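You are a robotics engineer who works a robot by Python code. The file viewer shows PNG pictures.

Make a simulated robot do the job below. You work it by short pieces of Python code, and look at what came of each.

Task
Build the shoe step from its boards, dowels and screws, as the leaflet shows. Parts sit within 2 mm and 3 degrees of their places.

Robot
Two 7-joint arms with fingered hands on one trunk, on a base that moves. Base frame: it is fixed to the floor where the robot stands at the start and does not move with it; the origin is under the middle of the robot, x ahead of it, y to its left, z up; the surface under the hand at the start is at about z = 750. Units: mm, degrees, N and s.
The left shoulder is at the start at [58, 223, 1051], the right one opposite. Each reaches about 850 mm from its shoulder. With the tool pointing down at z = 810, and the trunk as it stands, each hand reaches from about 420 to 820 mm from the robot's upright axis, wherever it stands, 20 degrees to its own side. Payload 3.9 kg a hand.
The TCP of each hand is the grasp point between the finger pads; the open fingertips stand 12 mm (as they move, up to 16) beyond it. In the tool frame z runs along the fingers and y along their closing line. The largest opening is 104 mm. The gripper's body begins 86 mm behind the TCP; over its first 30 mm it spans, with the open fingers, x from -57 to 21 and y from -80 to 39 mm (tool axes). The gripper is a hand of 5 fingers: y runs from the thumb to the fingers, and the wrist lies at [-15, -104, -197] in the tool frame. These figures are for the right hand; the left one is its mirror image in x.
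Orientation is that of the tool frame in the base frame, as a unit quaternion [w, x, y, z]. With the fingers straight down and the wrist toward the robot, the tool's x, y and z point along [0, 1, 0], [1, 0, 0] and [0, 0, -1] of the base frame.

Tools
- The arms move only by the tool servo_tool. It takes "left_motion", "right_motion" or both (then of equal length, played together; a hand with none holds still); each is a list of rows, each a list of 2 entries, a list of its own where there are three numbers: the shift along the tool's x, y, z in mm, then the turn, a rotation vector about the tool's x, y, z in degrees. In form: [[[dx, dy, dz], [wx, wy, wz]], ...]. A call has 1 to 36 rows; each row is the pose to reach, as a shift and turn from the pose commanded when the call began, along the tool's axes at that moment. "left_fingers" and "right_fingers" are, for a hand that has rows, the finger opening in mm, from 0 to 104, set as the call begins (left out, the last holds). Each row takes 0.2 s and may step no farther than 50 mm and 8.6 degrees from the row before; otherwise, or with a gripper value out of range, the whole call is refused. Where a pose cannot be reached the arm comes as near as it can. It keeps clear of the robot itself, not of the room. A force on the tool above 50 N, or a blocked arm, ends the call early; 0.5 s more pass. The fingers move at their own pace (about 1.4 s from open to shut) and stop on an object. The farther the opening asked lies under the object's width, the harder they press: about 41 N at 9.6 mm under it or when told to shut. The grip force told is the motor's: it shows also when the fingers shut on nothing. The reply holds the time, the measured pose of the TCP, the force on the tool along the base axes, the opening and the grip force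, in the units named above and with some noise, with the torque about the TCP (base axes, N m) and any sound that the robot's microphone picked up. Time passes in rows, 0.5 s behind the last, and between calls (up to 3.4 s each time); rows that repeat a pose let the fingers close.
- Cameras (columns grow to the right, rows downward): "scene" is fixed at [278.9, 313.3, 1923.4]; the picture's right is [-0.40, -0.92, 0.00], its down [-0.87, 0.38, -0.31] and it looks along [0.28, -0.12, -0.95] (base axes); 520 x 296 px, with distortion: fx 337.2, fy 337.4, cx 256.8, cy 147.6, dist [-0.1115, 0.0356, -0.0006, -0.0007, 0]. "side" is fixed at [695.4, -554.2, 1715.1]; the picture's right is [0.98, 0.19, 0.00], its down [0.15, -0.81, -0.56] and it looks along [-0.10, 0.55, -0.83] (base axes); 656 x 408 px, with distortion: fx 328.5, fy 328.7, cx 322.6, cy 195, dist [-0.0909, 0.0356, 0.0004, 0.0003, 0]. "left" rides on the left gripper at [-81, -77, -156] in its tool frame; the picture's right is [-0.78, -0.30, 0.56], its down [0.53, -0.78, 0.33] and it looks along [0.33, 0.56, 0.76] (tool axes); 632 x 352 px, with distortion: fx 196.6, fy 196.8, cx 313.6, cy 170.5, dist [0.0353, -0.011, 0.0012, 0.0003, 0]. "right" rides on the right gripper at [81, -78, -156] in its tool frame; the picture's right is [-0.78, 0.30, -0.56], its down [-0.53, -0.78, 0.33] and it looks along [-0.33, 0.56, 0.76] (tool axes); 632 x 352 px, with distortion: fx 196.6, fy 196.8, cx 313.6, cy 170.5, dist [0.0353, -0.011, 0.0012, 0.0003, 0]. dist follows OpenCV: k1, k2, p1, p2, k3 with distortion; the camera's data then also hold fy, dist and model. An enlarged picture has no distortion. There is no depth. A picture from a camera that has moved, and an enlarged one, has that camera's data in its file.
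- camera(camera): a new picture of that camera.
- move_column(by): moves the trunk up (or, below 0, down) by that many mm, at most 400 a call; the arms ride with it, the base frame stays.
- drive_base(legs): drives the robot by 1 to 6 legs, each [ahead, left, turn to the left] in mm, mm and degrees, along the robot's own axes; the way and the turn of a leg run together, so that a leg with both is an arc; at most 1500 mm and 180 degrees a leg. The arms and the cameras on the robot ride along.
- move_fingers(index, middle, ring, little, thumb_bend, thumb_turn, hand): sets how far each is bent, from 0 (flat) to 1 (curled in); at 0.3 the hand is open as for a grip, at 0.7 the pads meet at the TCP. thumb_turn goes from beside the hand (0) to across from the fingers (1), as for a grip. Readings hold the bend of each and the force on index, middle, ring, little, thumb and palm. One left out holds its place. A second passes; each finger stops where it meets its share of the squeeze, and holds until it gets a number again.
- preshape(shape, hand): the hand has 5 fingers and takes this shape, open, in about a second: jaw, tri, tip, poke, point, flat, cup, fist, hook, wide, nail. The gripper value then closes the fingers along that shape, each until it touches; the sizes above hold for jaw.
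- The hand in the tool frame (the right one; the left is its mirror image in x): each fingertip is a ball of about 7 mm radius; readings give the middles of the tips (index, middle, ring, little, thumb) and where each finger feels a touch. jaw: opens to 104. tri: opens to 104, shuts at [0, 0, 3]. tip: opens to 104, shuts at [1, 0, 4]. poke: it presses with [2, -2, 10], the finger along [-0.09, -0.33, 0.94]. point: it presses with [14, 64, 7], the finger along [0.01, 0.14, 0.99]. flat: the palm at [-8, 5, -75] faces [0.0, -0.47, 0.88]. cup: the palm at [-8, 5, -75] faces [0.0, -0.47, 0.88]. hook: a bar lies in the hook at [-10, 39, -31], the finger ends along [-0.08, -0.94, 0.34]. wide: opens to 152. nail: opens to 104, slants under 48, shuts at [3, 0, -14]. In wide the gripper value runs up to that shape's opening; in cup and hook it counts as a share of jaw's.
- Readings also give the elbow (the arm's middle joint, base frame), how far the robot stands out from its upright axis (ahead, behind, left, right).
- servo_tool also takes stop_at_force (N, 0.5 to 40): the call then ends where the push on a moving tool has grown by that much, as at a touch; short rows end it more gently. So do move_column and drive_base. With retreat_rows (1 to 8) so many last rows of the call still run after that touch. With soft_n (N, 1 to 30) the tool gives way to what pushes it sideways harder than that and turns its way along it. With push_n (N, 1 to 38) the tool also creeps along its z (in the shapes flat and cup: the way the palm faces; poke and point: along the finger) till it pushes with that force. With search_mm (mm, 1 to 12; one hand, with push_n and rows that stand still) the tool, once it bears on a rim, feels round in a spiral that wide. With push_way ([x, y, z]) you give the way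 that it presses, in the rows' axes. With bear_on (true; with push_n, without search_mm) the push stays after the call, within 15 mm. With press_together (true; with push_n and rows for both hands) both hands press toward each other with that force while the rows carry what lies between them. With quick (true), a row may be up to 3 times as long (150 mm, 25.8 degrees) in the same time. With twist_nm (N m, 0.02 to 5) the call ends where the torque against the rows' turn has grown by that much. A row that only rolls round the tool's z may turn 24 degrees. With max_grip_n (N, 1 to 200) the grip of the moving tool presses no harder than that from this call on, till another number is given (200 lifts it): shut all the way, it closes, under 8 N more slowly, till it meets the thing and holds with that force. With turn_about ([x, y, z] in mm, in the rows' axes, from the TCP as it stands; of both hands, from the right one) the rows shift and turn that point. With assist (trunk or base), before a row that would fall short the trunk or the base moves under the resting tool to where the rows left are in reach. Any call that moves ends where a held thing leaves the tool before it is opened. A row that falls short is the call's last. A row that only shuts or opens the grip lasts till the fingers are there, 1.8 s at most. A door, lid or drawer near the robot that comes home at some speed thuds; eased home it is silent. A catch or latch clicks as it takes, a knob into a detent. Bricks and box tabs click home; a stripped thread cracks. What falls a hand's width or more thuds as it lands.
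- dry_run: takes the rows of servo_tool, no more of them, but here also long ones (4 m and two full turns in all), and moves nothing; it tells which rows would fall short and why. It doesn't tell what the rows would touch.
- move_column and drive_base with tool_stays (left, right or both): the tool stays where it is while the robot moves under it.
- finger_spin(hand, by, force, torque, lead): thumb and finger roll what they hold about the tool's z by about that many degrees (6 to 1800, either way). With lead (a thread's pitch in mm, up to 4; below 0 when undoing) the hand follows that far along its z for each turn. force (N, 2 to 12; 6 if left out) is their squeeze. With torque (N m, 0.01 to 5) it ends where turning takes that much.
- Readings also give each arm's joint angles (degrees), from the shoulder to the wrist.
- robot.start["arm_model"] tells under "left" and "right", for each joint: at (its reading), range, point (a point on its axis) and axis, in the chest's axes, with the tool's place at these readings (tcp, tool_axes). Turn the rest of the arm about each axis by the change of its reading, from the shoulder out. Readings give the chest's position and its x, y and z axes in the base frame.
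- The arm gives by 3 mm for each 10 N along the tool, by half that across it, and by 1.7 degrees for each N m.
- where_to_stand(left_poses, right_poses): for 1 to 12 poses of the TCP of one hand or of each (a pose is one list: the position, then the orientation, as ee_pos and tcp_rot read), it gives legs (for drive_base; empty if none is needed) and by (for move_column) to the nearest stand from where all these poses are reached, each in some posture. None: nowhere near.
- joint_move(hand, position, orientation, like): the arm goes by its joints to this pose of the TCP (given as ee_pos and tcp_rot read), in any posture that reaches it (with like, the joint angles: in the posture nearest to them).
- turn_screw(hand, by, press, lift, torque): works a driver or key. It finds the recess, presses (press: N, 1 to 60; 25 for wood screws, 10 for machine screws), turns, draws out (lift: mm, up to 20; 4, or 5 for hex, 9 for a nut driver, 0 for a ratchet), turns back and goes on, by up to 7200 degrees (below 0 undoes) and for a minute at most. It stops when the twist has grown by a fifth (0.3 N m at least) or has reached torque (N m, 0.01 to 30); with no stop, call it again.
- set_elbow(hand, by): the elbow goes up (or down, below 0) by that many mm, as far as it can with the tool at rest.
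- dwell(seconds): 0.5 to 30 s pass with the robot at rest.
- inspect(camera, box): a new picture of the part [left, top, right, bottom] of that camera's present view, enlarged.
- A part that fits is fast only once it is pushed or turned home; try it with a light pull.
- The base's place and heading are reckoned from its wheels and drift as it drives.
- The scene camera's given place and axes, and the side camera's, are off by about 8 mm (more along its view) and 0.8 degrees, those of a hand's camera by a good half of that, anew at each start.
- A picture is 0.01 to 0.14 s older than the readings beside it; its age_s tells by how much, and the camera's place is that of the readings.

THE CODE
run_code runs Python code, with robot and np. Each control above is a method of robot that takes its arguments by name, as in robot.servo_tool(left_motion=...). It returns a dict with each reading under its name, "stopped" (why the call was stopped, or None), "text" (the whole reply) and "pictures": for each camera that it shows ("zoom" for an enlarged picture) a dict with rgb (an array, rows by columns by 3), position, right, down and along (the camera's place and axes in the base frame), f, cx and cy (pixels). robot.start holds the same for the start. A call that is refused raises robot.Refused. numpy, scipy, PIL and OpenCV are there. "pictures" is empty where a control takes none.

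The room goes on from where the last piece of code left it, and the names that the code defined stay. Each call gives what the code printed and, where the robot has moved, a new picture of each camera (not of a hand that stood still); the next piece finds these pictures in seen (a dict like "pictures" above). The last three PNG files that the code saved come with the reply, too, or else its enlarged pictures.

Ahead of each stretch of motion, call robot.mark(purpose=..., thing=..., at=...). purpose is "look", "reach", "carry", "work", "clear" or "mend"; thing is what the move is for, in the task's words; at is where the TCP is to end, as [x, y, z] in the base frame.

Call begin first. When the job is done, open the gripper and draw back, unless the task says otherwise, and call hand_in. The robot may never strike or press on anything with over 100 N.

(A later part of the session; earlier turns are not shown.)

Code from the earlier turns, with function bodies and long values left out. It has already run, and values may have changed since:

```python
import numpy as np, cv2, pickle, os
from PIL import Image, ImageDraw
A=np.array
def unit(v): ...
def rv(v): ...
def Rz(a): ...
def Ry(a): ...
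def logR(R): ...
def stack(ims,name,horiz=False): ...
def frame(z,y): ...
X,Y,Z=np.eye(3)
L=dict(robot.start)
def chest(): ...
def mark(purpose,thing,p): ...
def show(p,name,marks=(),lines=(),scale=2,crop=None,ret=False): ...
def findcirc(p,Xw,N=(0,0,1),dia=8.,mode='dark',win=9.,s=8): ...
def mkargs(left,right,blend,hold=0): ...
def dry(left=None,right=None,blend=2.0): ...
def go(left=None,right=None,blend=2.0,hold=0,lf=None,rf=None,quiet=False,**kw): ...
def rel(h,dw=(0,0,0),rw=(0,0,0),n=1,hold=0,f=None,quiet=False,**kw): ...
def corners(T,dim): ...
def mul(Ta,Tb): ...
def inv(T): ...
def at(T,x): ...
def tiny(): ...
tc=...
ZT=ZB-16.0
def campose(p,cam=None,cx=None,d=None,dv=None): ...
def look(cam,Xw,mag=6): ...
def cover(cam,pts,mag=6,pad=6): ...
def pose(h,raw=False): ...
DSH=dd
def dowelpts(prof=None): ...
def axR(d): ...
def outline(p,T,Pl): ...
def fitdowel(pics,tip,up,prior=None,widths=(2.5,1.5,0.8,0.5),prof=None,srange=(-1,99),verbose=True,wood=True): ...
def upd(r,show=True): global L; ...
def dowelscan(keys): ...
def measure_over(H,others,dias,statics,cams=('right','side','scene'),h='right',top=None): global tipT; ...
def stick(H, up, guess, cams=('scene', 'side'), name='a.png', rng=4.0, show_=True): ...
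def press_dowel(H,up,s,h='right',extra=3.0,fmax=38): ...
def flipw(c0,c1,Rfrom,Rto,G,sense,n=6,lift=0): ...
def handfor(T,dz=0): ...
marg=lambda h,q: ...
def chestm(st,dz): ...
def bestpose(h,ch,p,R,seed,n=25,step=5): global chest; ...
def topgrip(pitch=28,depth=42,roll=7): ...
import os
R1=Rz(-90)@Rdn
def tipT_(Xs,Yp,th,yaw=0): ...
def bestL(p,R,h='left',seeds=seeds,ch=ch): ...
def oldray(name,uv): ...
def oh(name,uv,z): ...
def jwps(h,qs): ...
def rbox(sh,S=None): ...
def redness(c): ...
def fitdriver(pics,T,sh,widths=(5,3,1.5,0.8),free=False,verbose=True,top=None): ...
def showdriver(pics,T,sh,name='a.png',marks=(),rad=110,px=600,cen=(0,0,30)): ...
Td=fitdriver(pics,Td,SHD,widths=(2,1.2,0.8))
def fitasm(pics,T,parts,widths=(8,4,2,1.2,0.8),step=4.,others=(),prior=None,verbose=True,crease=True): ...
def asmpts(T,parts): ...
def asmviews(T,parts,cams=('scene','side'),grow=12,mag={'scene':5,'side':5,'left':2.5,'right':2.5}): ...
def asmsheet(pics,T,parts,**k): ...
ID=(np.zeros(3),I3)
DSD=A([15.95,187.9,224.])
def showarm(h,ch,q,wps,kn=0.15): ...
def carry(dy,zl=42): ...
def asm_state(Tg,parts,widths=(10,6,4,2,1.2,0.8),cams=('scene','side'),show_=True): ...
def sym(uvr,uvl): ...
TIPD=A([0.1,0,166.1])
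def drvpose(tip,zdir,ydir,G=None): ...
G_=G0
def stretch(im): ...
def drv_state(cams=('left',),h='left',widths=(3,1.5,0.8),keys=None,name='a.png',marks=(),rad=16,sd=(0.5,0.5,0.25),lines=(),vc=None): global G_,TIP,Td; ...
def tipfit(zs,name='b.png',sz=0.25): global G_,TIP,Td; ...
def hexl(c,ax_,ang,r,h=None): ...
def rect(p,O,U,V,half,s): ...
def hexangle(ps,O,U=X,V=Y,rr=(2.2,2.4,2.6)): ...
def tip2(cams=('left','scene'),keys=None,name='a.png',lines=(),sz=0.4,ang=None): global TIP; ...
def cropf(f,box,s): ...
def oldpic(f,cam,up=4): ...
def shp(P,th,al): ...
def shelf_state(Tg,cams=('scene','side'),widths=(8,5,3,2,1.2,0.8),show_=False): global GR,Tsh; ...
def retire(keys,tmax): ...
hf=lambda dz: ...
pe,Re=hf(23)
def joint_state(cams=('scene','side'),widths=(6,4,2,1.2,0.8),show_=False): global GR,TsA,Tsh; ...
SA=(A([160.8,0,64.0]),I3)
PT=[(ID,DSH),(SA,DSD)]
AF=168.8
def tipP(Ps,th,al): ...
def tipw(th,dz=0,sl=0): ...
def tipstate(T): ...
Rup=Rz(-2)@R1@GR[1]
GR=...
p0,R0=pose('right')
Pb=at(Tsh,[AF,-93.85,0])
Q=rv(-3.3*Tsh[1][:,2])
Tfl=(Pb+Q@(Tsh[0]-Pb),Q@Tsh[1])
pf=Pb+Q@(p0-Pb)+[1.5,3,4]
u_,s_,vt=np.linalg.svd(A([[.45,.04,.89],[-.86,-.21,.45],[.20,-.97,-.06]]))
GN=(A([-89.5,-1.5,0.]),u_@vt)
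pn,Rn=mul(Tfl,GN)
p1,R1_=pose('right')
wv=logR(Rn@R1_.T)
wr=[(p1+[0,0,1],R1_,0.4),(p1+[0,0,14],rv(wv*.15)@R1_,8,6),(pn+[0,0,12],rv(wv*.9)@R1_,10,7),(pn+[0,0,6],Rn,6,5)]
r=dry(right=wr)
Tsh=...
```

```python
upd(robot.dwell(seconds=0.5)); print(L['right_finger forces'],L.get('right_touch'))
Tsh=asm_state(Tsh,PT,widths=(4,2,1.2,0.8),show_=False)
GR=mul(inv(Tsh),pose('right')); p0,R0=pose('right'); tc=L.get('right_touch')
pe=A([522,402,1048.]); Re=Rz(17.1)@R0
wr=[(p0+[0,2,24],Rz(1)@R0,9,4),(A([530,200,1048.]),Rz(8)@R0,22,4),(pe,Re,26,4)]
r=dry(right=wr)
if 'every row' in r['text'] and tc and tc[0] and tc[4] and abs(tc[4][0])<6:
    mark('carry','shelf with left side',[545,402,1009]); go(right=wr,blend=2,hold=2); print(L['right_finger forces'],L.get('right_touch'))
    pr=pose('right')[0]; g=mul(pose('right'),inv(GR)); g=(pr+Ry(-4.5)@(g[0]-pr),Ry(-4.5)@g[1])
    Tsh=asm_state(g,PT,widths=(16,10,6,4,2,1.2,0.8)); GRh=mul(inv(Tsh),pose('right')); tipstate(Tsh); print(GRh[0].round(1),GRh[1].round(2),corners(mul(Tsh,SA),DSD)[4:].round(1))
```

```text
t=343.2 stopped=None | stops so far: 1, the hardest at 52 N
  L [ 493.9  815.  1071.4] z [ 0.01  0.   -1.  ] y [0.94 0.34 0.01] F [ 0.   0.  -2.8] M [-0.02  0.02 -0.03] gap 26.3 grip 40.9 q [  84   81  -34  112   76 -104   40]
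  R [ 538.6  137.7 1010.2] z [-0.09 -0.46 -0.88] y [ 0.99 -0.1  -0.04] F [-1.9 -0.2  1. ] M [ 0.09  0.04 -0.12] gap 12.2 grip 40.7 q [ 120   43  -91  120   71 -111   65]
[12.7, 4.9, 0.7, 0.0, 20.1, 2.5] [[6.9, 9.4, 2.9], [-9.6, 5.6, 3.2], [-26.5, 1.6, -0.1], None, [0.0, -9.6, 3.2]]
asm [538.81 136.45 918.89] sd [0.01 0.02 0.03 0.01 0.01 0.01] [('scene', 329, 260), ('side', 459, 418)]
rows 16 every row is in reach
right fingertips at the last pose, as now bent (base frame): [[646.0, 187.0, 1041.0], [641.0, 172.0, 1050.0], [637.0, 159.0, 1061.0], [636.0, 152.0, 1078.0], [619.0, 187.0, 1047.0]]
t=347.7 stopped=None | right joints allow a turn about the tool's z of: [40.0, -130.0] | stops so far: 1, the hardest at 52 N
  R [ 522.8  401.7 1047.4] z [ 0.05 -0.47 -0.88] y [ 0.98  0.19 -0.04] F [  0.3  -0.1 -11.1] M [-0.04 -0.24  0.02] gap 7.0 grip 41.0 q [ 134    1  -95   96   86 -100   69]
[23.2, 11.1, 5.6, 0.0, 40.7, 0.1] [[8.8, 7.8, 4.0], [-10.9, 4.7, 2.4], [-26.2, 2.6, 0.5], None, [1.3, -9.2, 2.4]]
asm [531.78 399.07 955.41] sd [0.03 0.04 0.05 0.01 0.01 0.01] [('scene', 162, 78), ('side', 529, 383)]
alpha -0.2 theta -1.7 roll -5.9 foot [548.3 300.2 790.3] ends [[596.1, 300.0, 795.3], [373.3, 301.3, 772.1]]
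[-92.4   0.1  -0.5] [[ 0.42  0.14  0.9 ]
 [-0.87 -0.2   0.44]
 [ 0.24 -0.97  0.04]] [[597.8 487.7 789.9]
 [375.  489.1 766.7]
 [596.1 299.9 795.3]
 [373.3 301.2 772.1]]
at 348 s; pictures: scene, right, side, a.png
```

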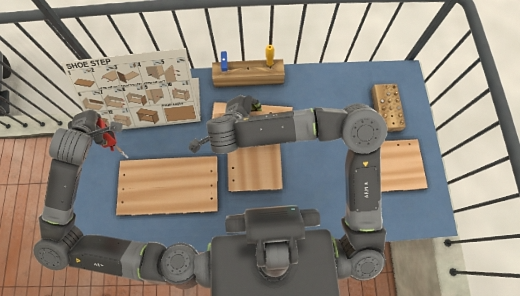

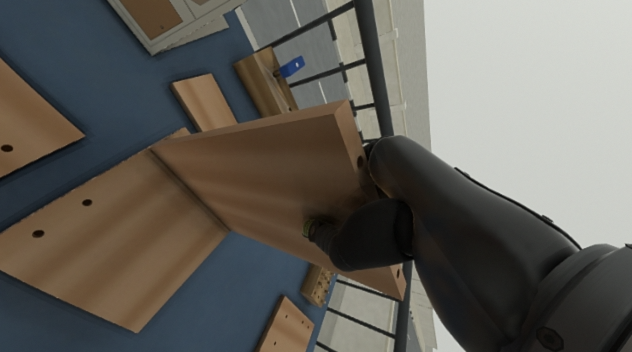

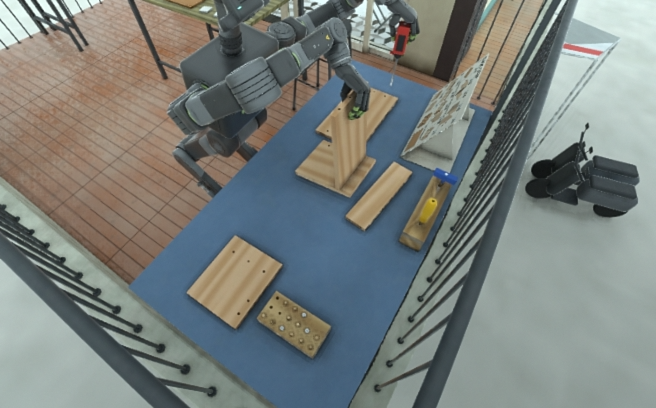

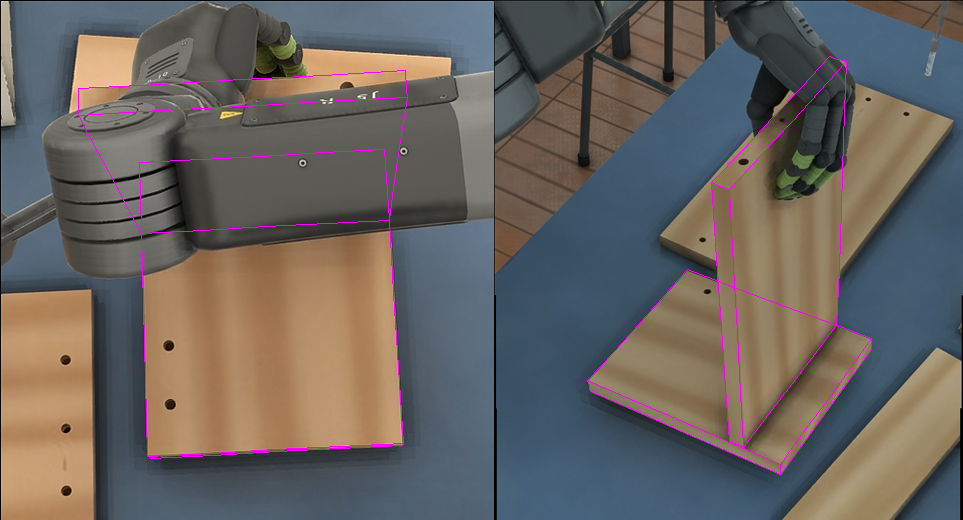

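```python
alT=0.5; cw=corners(mul(Tsh,SA),DSD)[4:]; wend=(cw[1]+cw[3])/2
Rfl=Rz(alT)@R1; Tfl=(A([wend[0]-2,wend[1]+3,ZT])-Rfl@A([AF,0,176.1]),Rfl); pr,Rr=pose('right'); pe=at(Tfl,GRh[0]); print(pe)
go(right=[(pr+[2,0,-17],Rr,10),(pe+[0,0,-4],Rr,8)],blend=1.5,hold=1)
Tsh=asm_state(Tfl,PT,show_=False); GR=mul(inv(Tsh),pose('right')); tipstate(Tsh); print(GR[0].round(1),GR[1].round(2)); tiny()
```

```text
[ 548.77  399.28 1010.81]
t=349.7 stopped=None | right joints allow a turn about the tool's z of: [50.0, -130.0] | stops so far: 1, the hardest at 52 N
  R [ 547.4  401.7 1011.4] z [ 0.05 -0.47 -0.88] y [ 0.98  0.19 -0.05] F [-3.1 -1.2  0.9] M [-0.   -0.02 -0.11] gap 6.8 grip 41.1 q [129   1 -99  94  82 -96  69]
asm [546.09 400.27 919.16] sd [0.02 0.03 0.04 0.01 0.01 0.01] [('scene', 258, 144), ('side', 497, 412)]
alpha 3.2 theta 0.3 roll 0.3 foot [550.2 307.4 749.9] ends [[598.1, 309.9, 749.6], [374.4, 297.9, 750.9]]
[-92.2  -1.8  -0.9] [[ 0.47  0.04  0.88]
 [-0.87 -0.14  0.47]
 [ 0.14 -0.99 -0.03]]
at 350 s; pictures: scene, right, side
```

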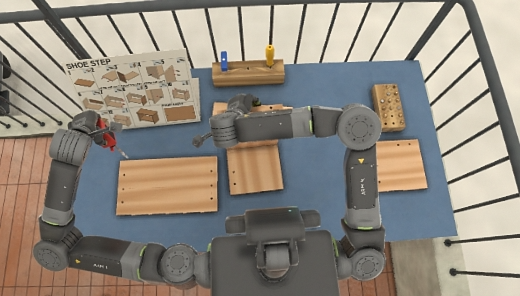

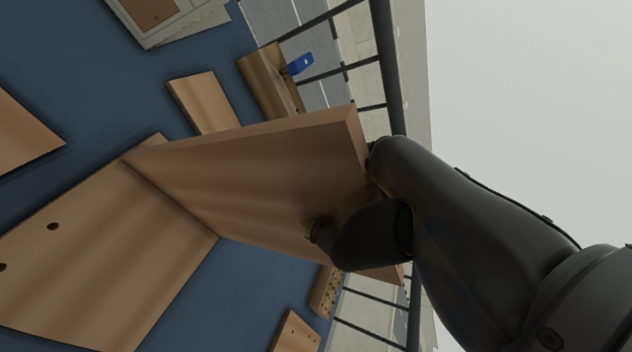

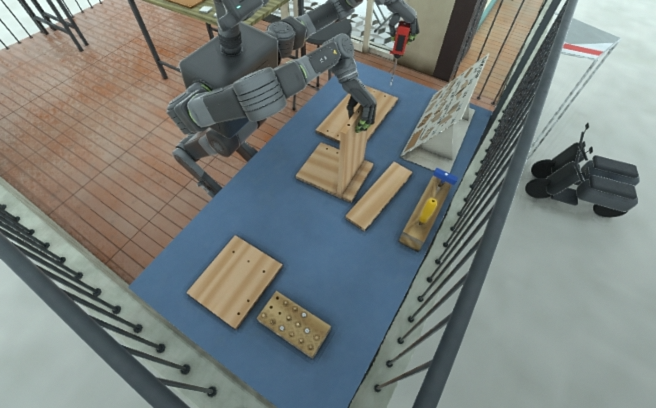

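```python
alT=3.2; u=Rz(alT)@-Y; Pf=at(Tsh,[AF,93.85,0])
def tipw(th,dz=0,sl=0): p,R=mul(tipP(Pf+u*sl,th,alT),GR); return p+[0,0,dz],R
off=pose('right')[0]-tipw(0)[0]; print(off)
w1=[(tipw(th,dz,sl)[0]+[-1.5,0,0],tipw(th+lead)[1],16,4.) for th,dz,sl,lead in ((4,-1,4,1),(10,-2,8,1),(20,-2,10,0.5),(30,-2,10,0))]
go(right=w1,blend=1.5)
def refit(th,sl=10):
    global Tsh,GR
    pics=asmviews(tipP(Pf+u*sl,th,alT),PT,grow=35); best=None
    for g in (tipP(Pf+u*sl,th,alT),mul(pose('right'),inv(GR))):
        T_=fitasm(pics,g,PT,widths=(20,12,8,5,3,2,1.2),verbose=False)
        if best is None or FITQ>best[0]: best=(FITQ,T_)
    Tsh=best[1]; G2=mul(inv(Tsh),pose('right')); print('Q',best[0],'grip',G2[0].round(1),logR(G2[1]@GR[1].T).round(1),L['right_finger forces'],L.get('right_touch')); asmsheet(pics,Tsh,PT); return tipstate(Tsh),G2
(al_,th_),G2=refit(30)
```

```text
[ 1.53 -1.25  0.8 ]
t=353.1 stopped=None | right joints allow a turn about the tool's z of: [150.0, -210.0] | stops so far: 1, the hardest at 52 N
  R [ 554.1  248.6 1019.6] z [ 0.02  0.04 -1.  ] y [0.98 0.2  0.03] F [ 1.3  2.3 -2.6] M [ 0.13 -0.01  0.01] gap 6.2 grip 40.8 q [126  46 -94 120  81 -76  66]
Q 711 grip [-90.3  -2.   -0.2] [-0.2 -0.4  2.1] [21.6, 12.3, 7.5, 0.0, 40.6, 0.6] [[6.4, 8.4, 3.7], [-14.3, 5.0, 4.0], [-27.0, 4.5, 1.6], None, [-2.0, -8.7, 1.5]]
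alpha 3.1 theta 32.3 roll -0.1 foot [551.2 306.  749.4] ends [[599.2, 308.5, 749.4], [375.5, 296.8, 749.1]]
at 353 s; pictures: scene, right, side, a.png
```

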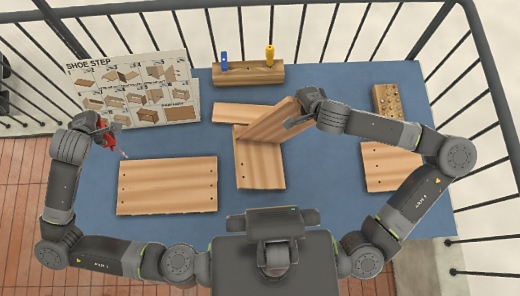

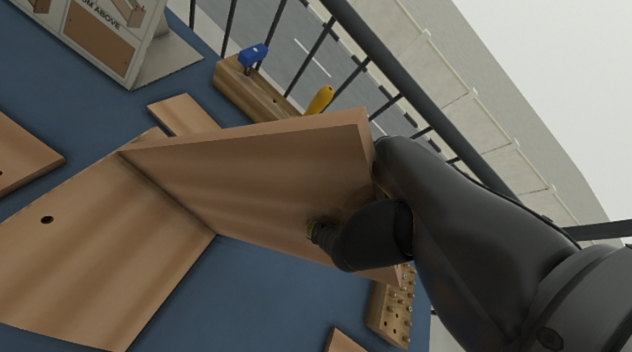

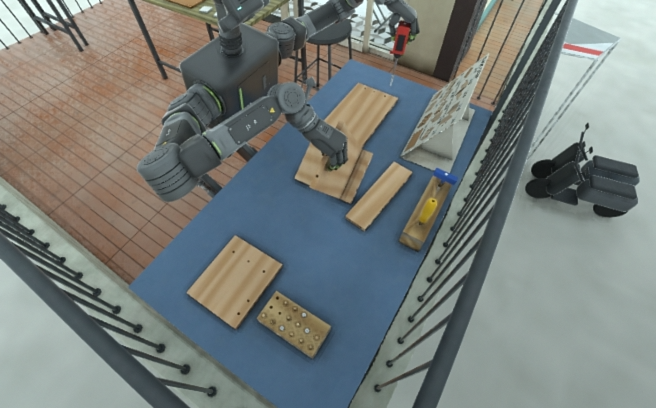

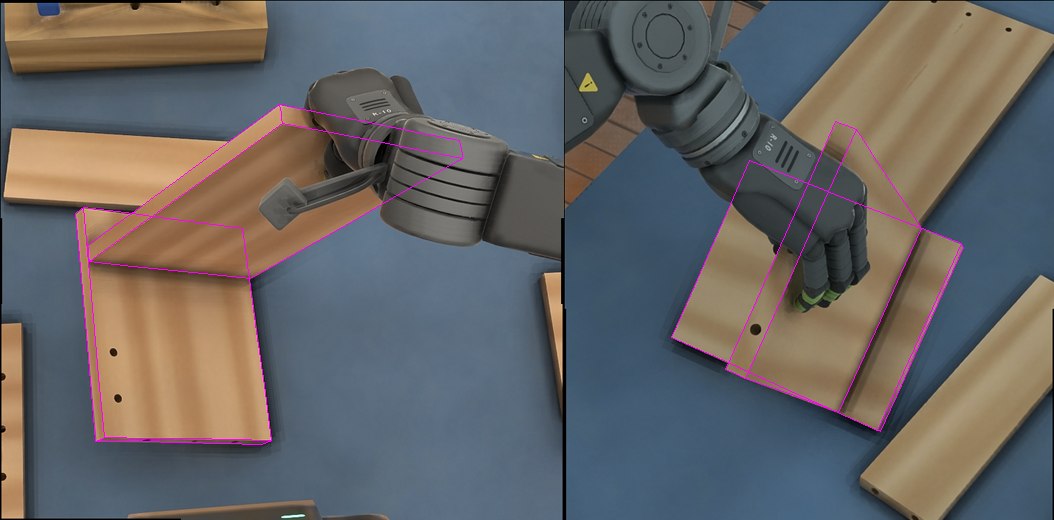

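```python
GR=G2; Pf=at(Tsh,[AF,93.85,0]); alT=3.1; u=Rz(alT)@-Y
off=pose('right')[0]-tipw(th_)[0]; print(off)
w2=[(tipw(th,dz)[0]+off*[1,1,f],tipw(th)[1],v,4.5) for th,dz,v,f in ((40,-1,20,1),(50,-1,20,1),(60,-1,20,1),(70,0,20,.5),(80,0,20,0),(87,0,16,0),(90,-1,7,0))]
print([w[0].round().tolist() for w in w2]); r=dry(right=w2)
if 'every row' in r['text']:
    mark('carry','shelf with left side',w2[-1][0]); go(right=w2,blend=1.5,hold=1)
    (al_,th_),GR=refit(90,0); TsA=mul(Tsh,SA)
    pics=asmviews(Tsh,PT); Ts1=fitasm(pics,Tsh,[(ID,DSH)],widths=(2,1.2,0.8),others=[TsA+(DSD,)]); TsA=fitasm(pics,TsA,[(ID,DSD)],widths=(2,1.2,0.8),others=[Tsh+(DSH,)]); e=mul(inv(Ts1),TsA); print('side rel shelf',e[0].round(2),logR(e[1]).round(2))
```

```text
[-0.63 -0.03 -0.21]
[[556.0, 213.0, 1008.0], [558.0, 169.0, 988.0], [561.0, 130.0, 961.0], [562.0, 96.0, 928.0], [564.0, 68.0, 889.0], [565.0, 53.0, 859.0], [565.0, 47.0, 844.0]]
rows 18 every row is in reach
right fingertips at the last pose, as now bent (base frame): [[557.0, -160.0, 847.0], [554.0, -170.0, 830.0], [552.0, -178.0, 819.0], [548.0, -197.0, 813.0], [533.0, -159.0, 838.0]]
t=357.4 stopped=None | right joints allow a turn about the tool's z of: [170.0, -90.0] | stops so far: 1, the hardest at 52 N
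  R [564.9  44.9 845.3] z [-0.03  0.86 -0.5 ] y [0.98 0.11 0.14] F [-1.6  1.6 -0.6] M [ 0.08  0.01 -0.02] gap 6.8 grip 40.6 q [ 44  80 -57  92 165 -39 -34]
Q 949 grip [-90.8   0.    0.2] [ 0.1  0.  -0.2] [20.8, 10.0, 6.6, 0.0, 38.8, 0.4] [[5.1, 7.5, 4.1], [-9.6, 5.7, 3.8], [-27.9, 2.4, 1.3], None, [-3.2, -9.4, 1.6]]
alpha 3.1 theta 89.8 roll -0.1 foot [551.2 303.7 750.5] ends [[599.1, 306.3, 750.5], [375.4, 294.3, 750.5]]
asm [560.19 135.89 844.57] sd [0.01 0.04 0.02 0.01 0.   0.01] [('scene', 259, 238), ('side', 227, 223)]
asm [487.61 292.71 844.8 ] sd [0.02 0.01 0.03 0.01 0.01 0.01] [('scene', 310, 274), ('side', 290, 247)]
side rel shelf [160.46  -0.29  64.11] [0.07 0.02 0.2 ]
at 358 s; pictures: scene, right, side, a.png
```

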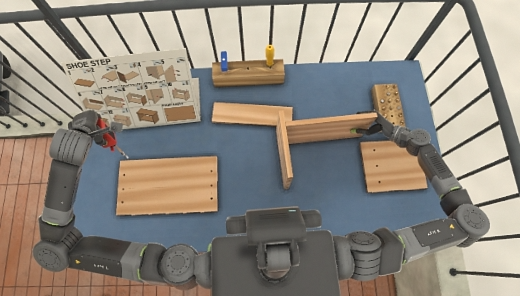

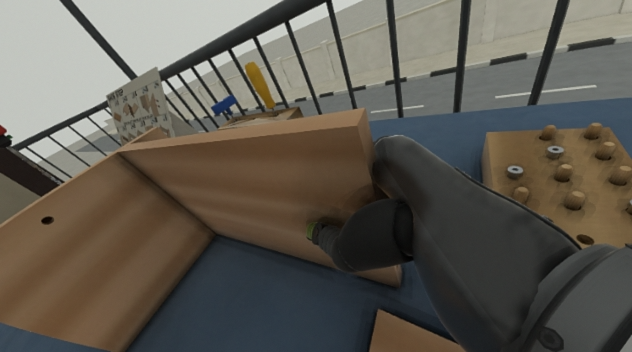

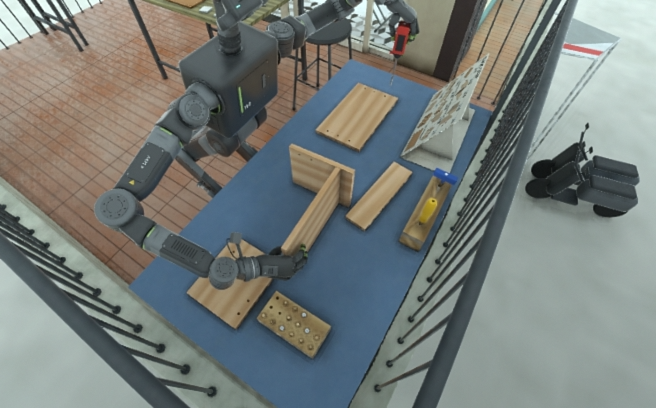

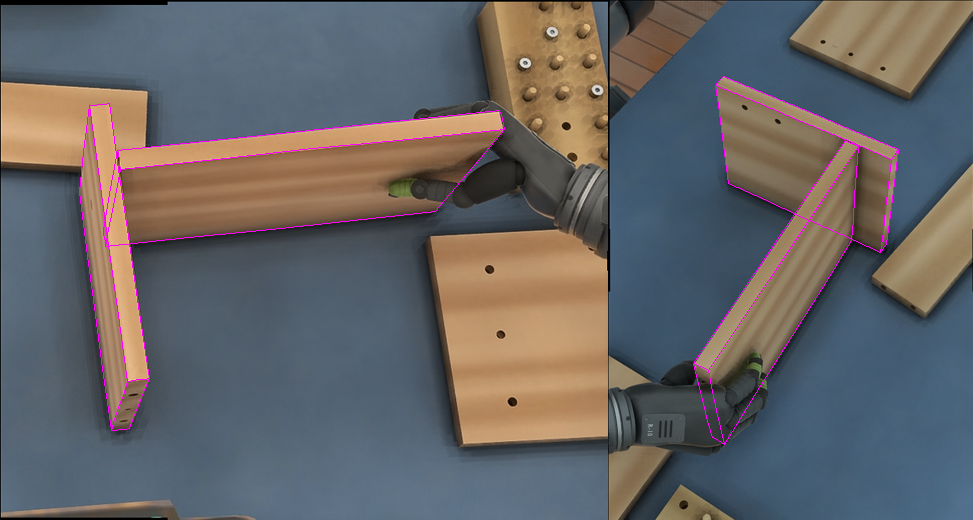

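```python
HS=at(TsA,[7.98,0,-64.1]); AXS=-TsA[1][:,0]; print(HS,AXS)
zs=drv_state(cams=('left','side'),keys=['T1','T2','T3','T4','T5','T6'],widths=(6,3,1.5,0.8),rad=45,vc=('left','side'),sd=(2,2,1)); print(L['left_fingertips'],L['left_touch'],L['left_finger forces'])
STIP=TIPD+[0,0,47.2]
def scrpose(tip,Rd): return mul((A(tip,float)-Rd@STIP,Rd),inv(G_))
def lvl(roll): return frame(AXS,np.cross(Z,AXS)*np.cos(np.radians(roll))-Z*np.sin(np.radians(roll)))
t0=at(Td,STIP); print(t0)
for roll in (45,65,90):
    Rf=lvl(roll); wv=logR(Rf@Td[1].T); tf=HS-AXS*30
    wl=[scrpose(t0+(tf-t0)*f,rv(wv*g)@Td[1]) for f,g in ((.25,.25),(.5,.5),(.75,.75),(.92,.97),(1,1))]+[scrpose(HS+AXS*50,Rf)]
    print('roll',roll); showarm('left',chest(),L['left_joint angles'],[pose('left')]+wl,kn=0.03); r=robot.dry_run(**{k:v[::2] for k,v in mkargs(wl,None,2).items()}); print(r['text'][:300])
```

```text
[551.2  304.07 844.72] [ 0.05 -1.    0.  ]
  loc left ['T1', 'T2', 'T3', 'T4'] dv [-0.2  -0.74  0.96  0.07 -0.02  0.03] rms 0.01 max 0.02
driver [ 495.98  818.29 1078.74] z [-0.04  0.02 -1.  ] y [ 0.96  0.28 -0.03] sd [0.03 0.06 0.05 0.07 0.04 0.18] [('left', 115, 90), ('side', 198, 125)] 
  driver in tool [ 2.7  1.9 -6.7] [2.04 1.67 3.5 ] tip in tool [  7.8  -3.9 159.2] tip [489.43 821.82 912.81]
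[[-4.0, 24.7, 5.6], [11.6, 26.9, 5.2], [30.4, 17.8, -0.2], [43.1, 18.9, -12.2], [4.8, -24.1, 2.3]] [[-2.9, 21.7, 4.8], [11.8, 23.3, 3.7], [22.7, 17.4, -0.4], None, [4.3, -19.9, 1.8]] [24.6, 12.5, 0.3, 0.0, 37.1, 0.1]
[487.58 822.8  865.66]
roll 45
   [ 495.  815. 1072.] [  89   82  -40  112   76 -102   41] marg 13 elbow [ 187.  910. 1078.] wrist [ 391.  793. 1269.] rail 438
   [ 523.  774. 1053.] [ 88  79 -43 103  88 -98  55] marg 17 elbow [ 206.  906. 1072.] wrist [ 434.  818. 1253.] rail 402
   [ 539.  721. 1003.] [ 77  82 -47 104 102 -79  67] marg 36 elbow [ 188.  910. 1064.] wrist [ 456.  830. 1180.] rail 380
   [544. 646. 931.] [ 63  84 -55 110 114 -51  74] marg 34 elbow [ 173.  911. 1054.] wrist [ 458.  806. 1061.] rail 397
   [538. 579. 858.] [ 47  79 -60 113 129 -27  66] marg 31 elbow [ 185.  906. 1018.] wrist [440. 766. 935.] rail 401
   [540. 540. 847.] [ 48  74 -63 115 120 -22  74] marg 29 elbow [202. 898. 997.] wrist [440. 729. 916.] rail 400
   [544. 461. 847.] [ 60  65 -76 119  79 -17 118] marg 25 elbow [254. 876. 978.] wrist [445. 649. 916.] rail 395
  worst 0.0
every row is in reach
left fingertips at the last pose, as now bent (base frame): [[696.0, 232.0, 832.0], [686.0, 235.0, 820.0], [668.0, 245.0, 815.0], [663.0, 259.0, 805.0], [659.0, 245.0, 863.0]]
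roll 65
   [ 495.  815. 1072.] [  89   82  -40  112   76 -102   41] marg 13 elbow [ 187.  910. 1078.] wrist [ 391.  793. 1269.] rail 438
   [ 535.  772. 1052.] [  92   73  -47   99   85 -104   57] marg 11 elbow [ 236.  897. 1074.] wrist [ 459.  810. 1259.] rail 389
   [ 555.  720. 1001.] [ 85  74 -52  96  98 -92  74] marg 23 elbow [ 235.  897. 1059.] wrist [ 497.  821. 1192.] rail 362
   [557. 646. 928.] [ 70  76 -56 102 111 -69  87] marg 42 elbow [ 217.  901. 1037.] wrist [ 500.  801. 1079.] rail 347
   [540. 579. 857.] [ 54  76 -60 108 121 -45  90] marg 36 elbow [ 205.  900. 1011.] wrist [472. 766. 960.] rail 359
   [541. 541. 846.] [ 53  72 -61 111 116 -40  97] marg 33 elbow [220. 892. 993.] wrist [470. 730. 942.] rail 360
   [545. 461. 847.] [ 59  62 -67 115  96 -36 119] marg 29 elbow [265. 868. 969.] wrist [475. 650. 942.] rail 356
  worst 0.0
every row is in reach
left fingertips at the last pose, as now bent (base frame): [[691.0, 234.0, 825.0], [677.0, 238.0, 818.0], [659.0, 248.0, 820.0], [651.0, 263.0, 814.0], [666.0, 243.0, 868.0]]
roll 90
   [ 495.  815. 1072.] [  89   82  -40  112   76 -102   41] marg 13 elbow [ 187.  910. 1078.] wrist [ 391.  793. 1269.] rail 438
   [ 549.  769. 1050.] [  96   67  -51   93   81 -111   60] marg 4 elbow [ 270.  883. 1080.] wrist [ 493.  796. 1265.] rail 371
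   [576. 718. 996.] [  93   64  -59   84   96 -104   79] marg 11 elbow [ 289.  874. 1069.] wrist [ 554.  807. 1200.] rail 333
   [572. 646. 923.] [ 81  66 -63  89 112 -88  98] marg 27 elbow [ 275.  879. 1035.] wrist [ 561.  795. 1089.] rail 283
   [543. 580. 855.] [ 64  69 -64  98 124 -66 108] marg 40 elbow [ 244.  886. 1003.] wrist [522. 768. 974.] rail 331
   [542. 541. 845.] [ 62  66 -65 102 122 -60 114] marg 42 elbow [254. 879. 990.] wrist [517. 733. 957.] rail 335
   [546. 461. 846.] [ 65  57 -68 106 113 -54 127] marg 38 elbow [294. 853. 971.] wrist [522. 653. 957.] rail 331
  worst 0.0
every row is in reach
left fingertips at the last pose, as now bent (base frame): [[681.0, 237.0, 821.0], [666.0, 241.0, 820.0], [651.0, 251.0, 830.0], [642.0, 266.0, 830.0], [676.0, 240.0, 870.0]]
at 358 s; pictures: scene, side, a.png
```

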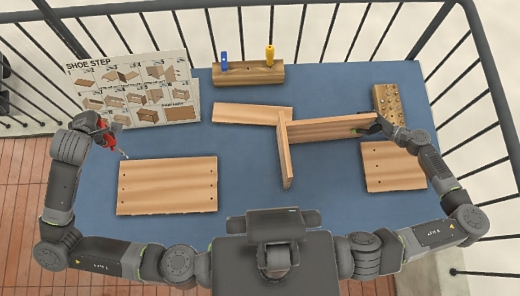

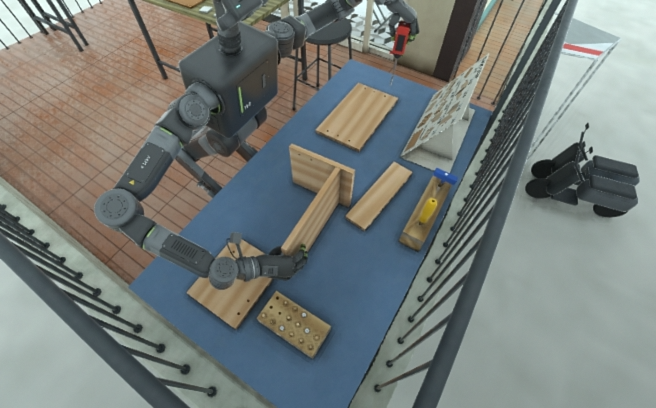

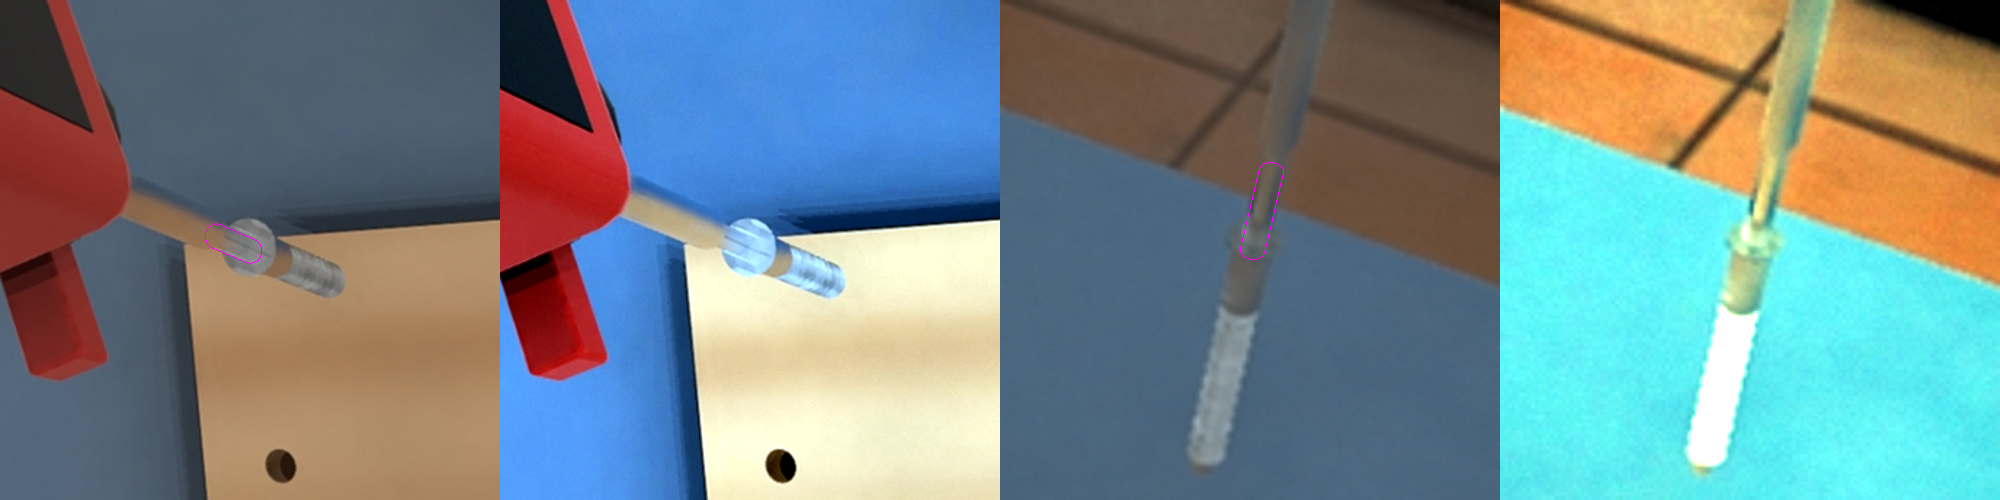

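```python
Rf=lvl(75); wv=logR(Rf@Td[1].T); tf=HS-AXS*30; Rd0=Td[1].copy()
WL=[scrpose(t0+(tf-t0)*f,rv(wv*g)@Rd0)+(30,5.5) for f,g in ((.25,.25),(.5,.5),(.68,.68))]
mark('carry','screw',scrpose(HS,Rf)[0]); go(left=WL,blend=2)
zs=drv_state(cams=('left','side','scene'),widths=(6,3,1.5,0.8),rad=55,vc=('left','side'),sd=(2,2,1),marks=[]); print(L['left_finger forces'])
```

```text
t=361.3 stopped=None | left joints allow a turn about the tool's z of: [160.0, -80.0] | stops so far: 1, the hardest at 52 N
  L [564.1 668.6 950.2] z [-0.12 -0.87 -0.48] y [ 0.47  0.38 -0.8 ] F [ 0.  -0.1 -3.3] M [ 0.   -0.03 -0.03] gap 26.4 grip 41.3 q [ 70  69 -45  95 104 -88  90]
driver [563.96 676.2  948.99] z [-0.16 -0.88 -0.46] y [ 0.44  0.35 -0.83] sd [0.03 0.06 0.08 0.1  0.2  0.12] [('left', 94, 34), ('side', 166, 111), ('scene', 189, 130)] 
  driver in tool [ 3.   3.7 -6. ] [ 2.36  2.02 -1.69] tip in tool [  8.8  -3.2 159.9] tip [536.55 530.88 873.36]
[25.4, 13.3, 0.3, 0.1, 36.2, 0.1]
at 361 s; pictures: scene, left, side, a.png
```

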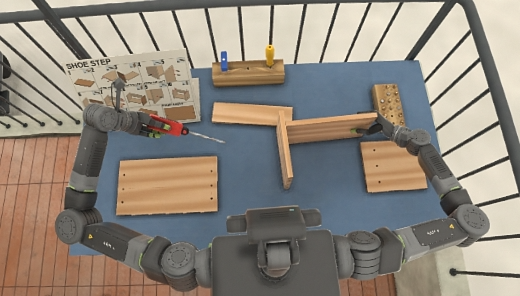

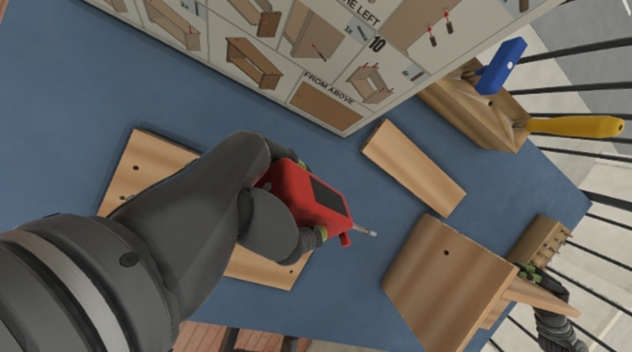

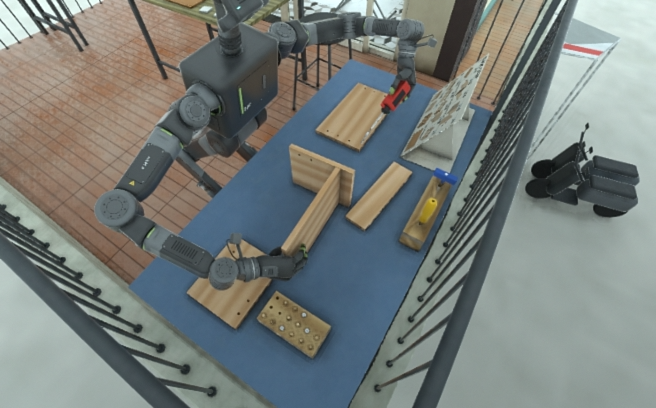

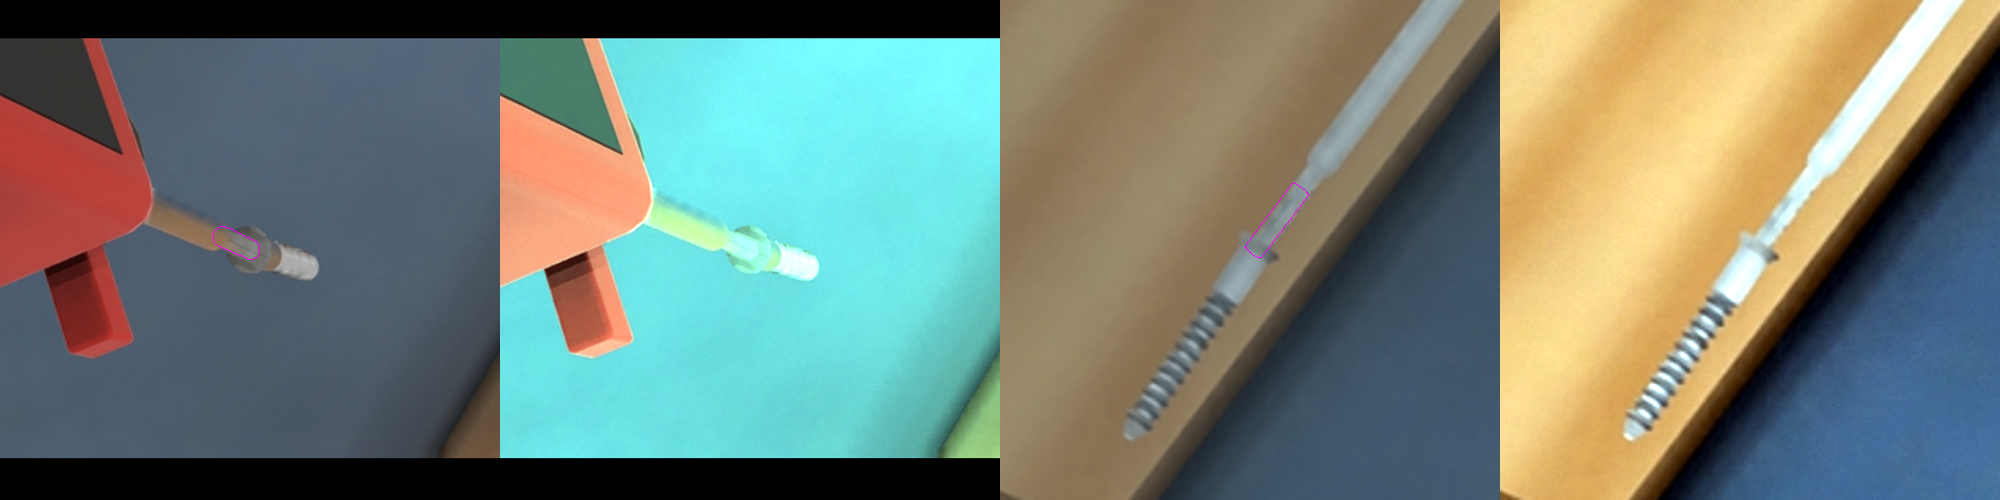

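```python
t1=at(Td,STIP); wv=logR(Rf@Td[1].T); Rd0=Td[1].copy(); tf=HS-AXS*22+[0,0,2.5]
WL=[scrpose(t1+(tf-t1)*f+[0,0,dz],rv(wv*g)@Rd0)+(v,5.5) for f,g,dz,v in ((.45,.55,4,28),(.78,1,2,26),(1,1,0,16))]
go(left=WL,blend=2,hold=1)
SCRP=[(0,1.4),(2.5,2.5),(4,3.3),(46,3.45)]
def screw_state(cams=('left','scene'),keys=None,name='a.png',srange=(-1,43),guess=None):
    global TSC
    drv_state(cams=('left','scene','side'),widths=(4,2,1.2,0.8),name='t.png',sd=(2,2,1),keys=keys,vc=('left',))
    hd=at(Td,TIPD-[0,0,2.8]); ax=guess if guess is not None else unit(Td[1][:,2]-0.05*Z*np.linalg.norm(Td[1][:2,2])); zs=[look(c,hd+ax*25,6) for c in cams]
    TSC=fitdowel(zs,hd+ax*50,-ax,prof=SCRP,srange=srange,wood=False,widths=(3,1.8,1.0,0.6),prior=lambda t:(at(t,[0,0,50])-hd)/0.5)
    ims=[]; ax_=axR(AXS); th=np.linspace(0,2*np.pi,25); rg_=HS+3.75*(np.cos(th)[:,None]*ax_[:,0]+np.sin(th)[:,None]*ax_[:,1]); Pl=dowelpts(SCRP)
    for z in zs:
        c=at(TSC,[0,0,15]); t,R=campose(z); rr=int(42*z['f']/((c-t)@R[:,2])); idx,_=outline(z,TSC,Pl)
        ims.append(show(z,None,lines=[at(TSC,Pl[list(idx)+[idx[0]]]),rg_],crop=(c,rr),scale=350/rr))
    stack(ims,name,True); e=HS-TSC[0]; print('  screw axis',(-TSC[1][:,2]).round(3),'driver axis',Td[1][:,2].round(3),'hole-tip along %.2f'%(e@AXS),'across',(e-AXS*(e@AXS)).round(2)); return zs
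def holecheck():
    p=look('left',HS,6); f=findcirc(p,HS,N=-AXS,dia=7.5,win=9); print('hole in left cam',None if f is None else ((f[1]-HS).round(2),np.round(f[2:],2))); return f
zs=screw_state(); f=holecheck(); os.remove('t.png')
```

```text
t=364.6 stopped=None | left joints allow a turn about the tool's z of: [240.0, -110.0] | heard: thud | stops so far: 1, the hardest at 52 N
  L [541.7 534.  850.6] z [ 0.09 -0.99 -0.02] y [ 0.28  0.05 -0.96] F [ 0.3  0.3 -3.4] M [ 0.04 -0.02 -0.01] gap 26.4 grip 41.5 q [ 46  68 -49 110 111 -48 105]
driver [539.29 540.52 847.47] z [ 0.06 -1.   -0.02] y [ 0.32  0.04 -0.95] sd [0.02 0.05 0.05 0.08 0.09 0.04] [('left', 113, 46), ('scene', 216, 147), ('side', 126, 57)] 
  driver in tool [ 2.7  2.6 -6.6] [0.85 1.67 2.26] tip in tool [  7.7   0.2 159.4] tip [549.23 374.74 844.78]
dowel tip [552.22 327.67 844.97] up [-0.06  1.   -0.  ] sd [0.15 0.19 0.12 0.28 0.44] [('left', 25, 12), ('scene', 15, 9)]
  screw axis [ 0.06 -1.    0.  ] driver axis [ 0.06 -1.   -0.02] hole-tip along 23.51 across [-2.27 -0.12 -0.34]
hole in left cam (array([0.42, 0.03, 1.4 ]), array([ 7.56,  0.42, 43.64]))
at 365 s; pictures: scene, left, side, a.png
```

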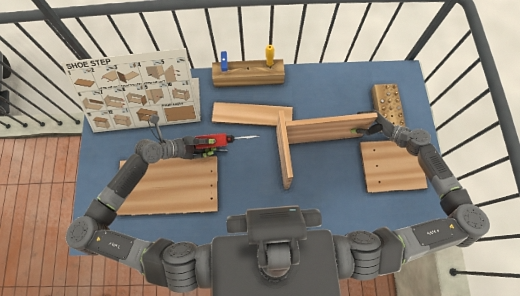

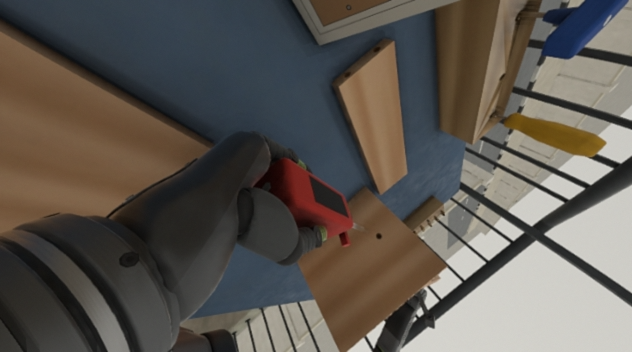

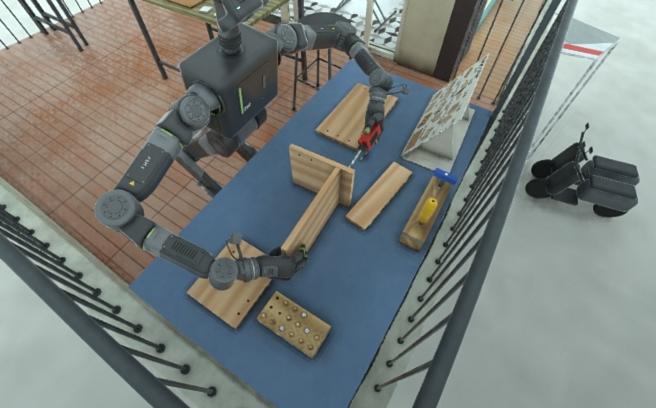

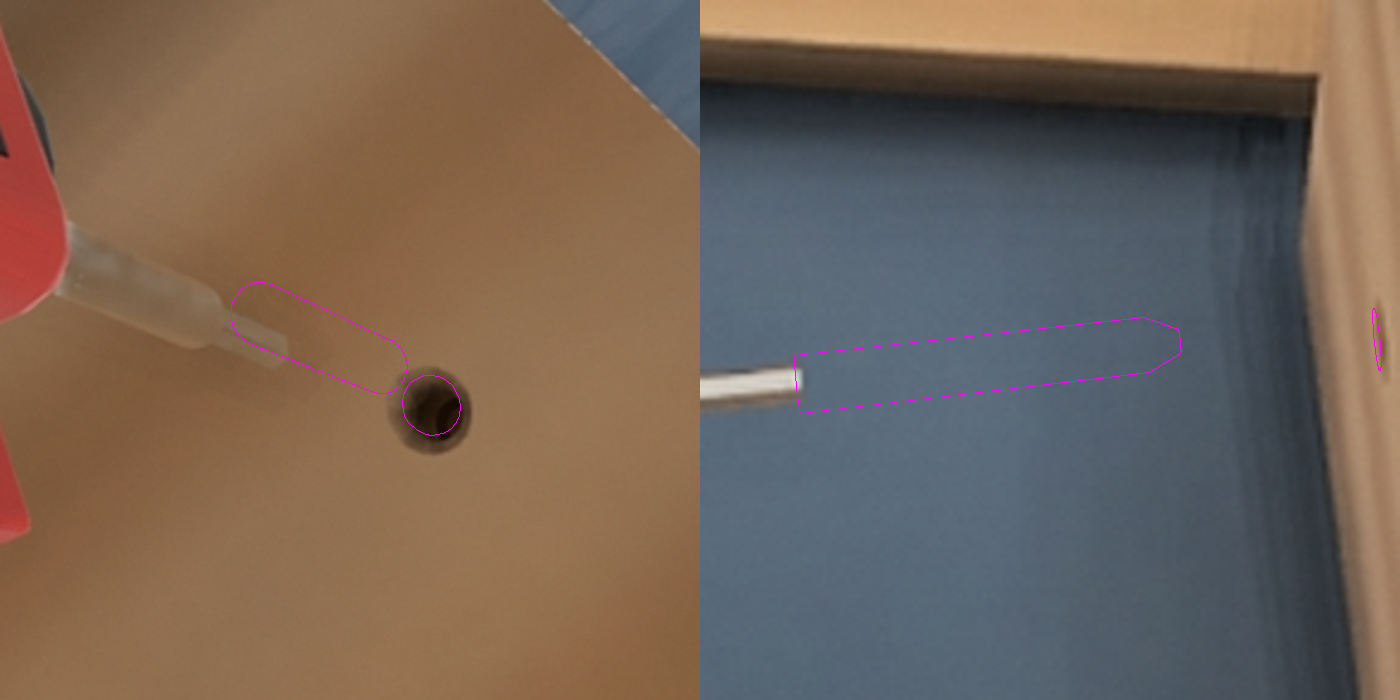

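```python
pv=[cover(c,[[200,100,750],[880,100,750],[200,700,750],[880,700,750]],4,pad=4) for c in ('scene','side')]
show(pv[0],'a.png',scale=1.5); show(pv[1],'b.png',scale=1.5)
Image.fromarray(robot.camera(camera='left')['pictures']['left']['rgb']).resize((1264,704),Image.BICUBIC).save('c.png')
```

```text
at 365 s; pictures: a.png, b.png, c.png
```

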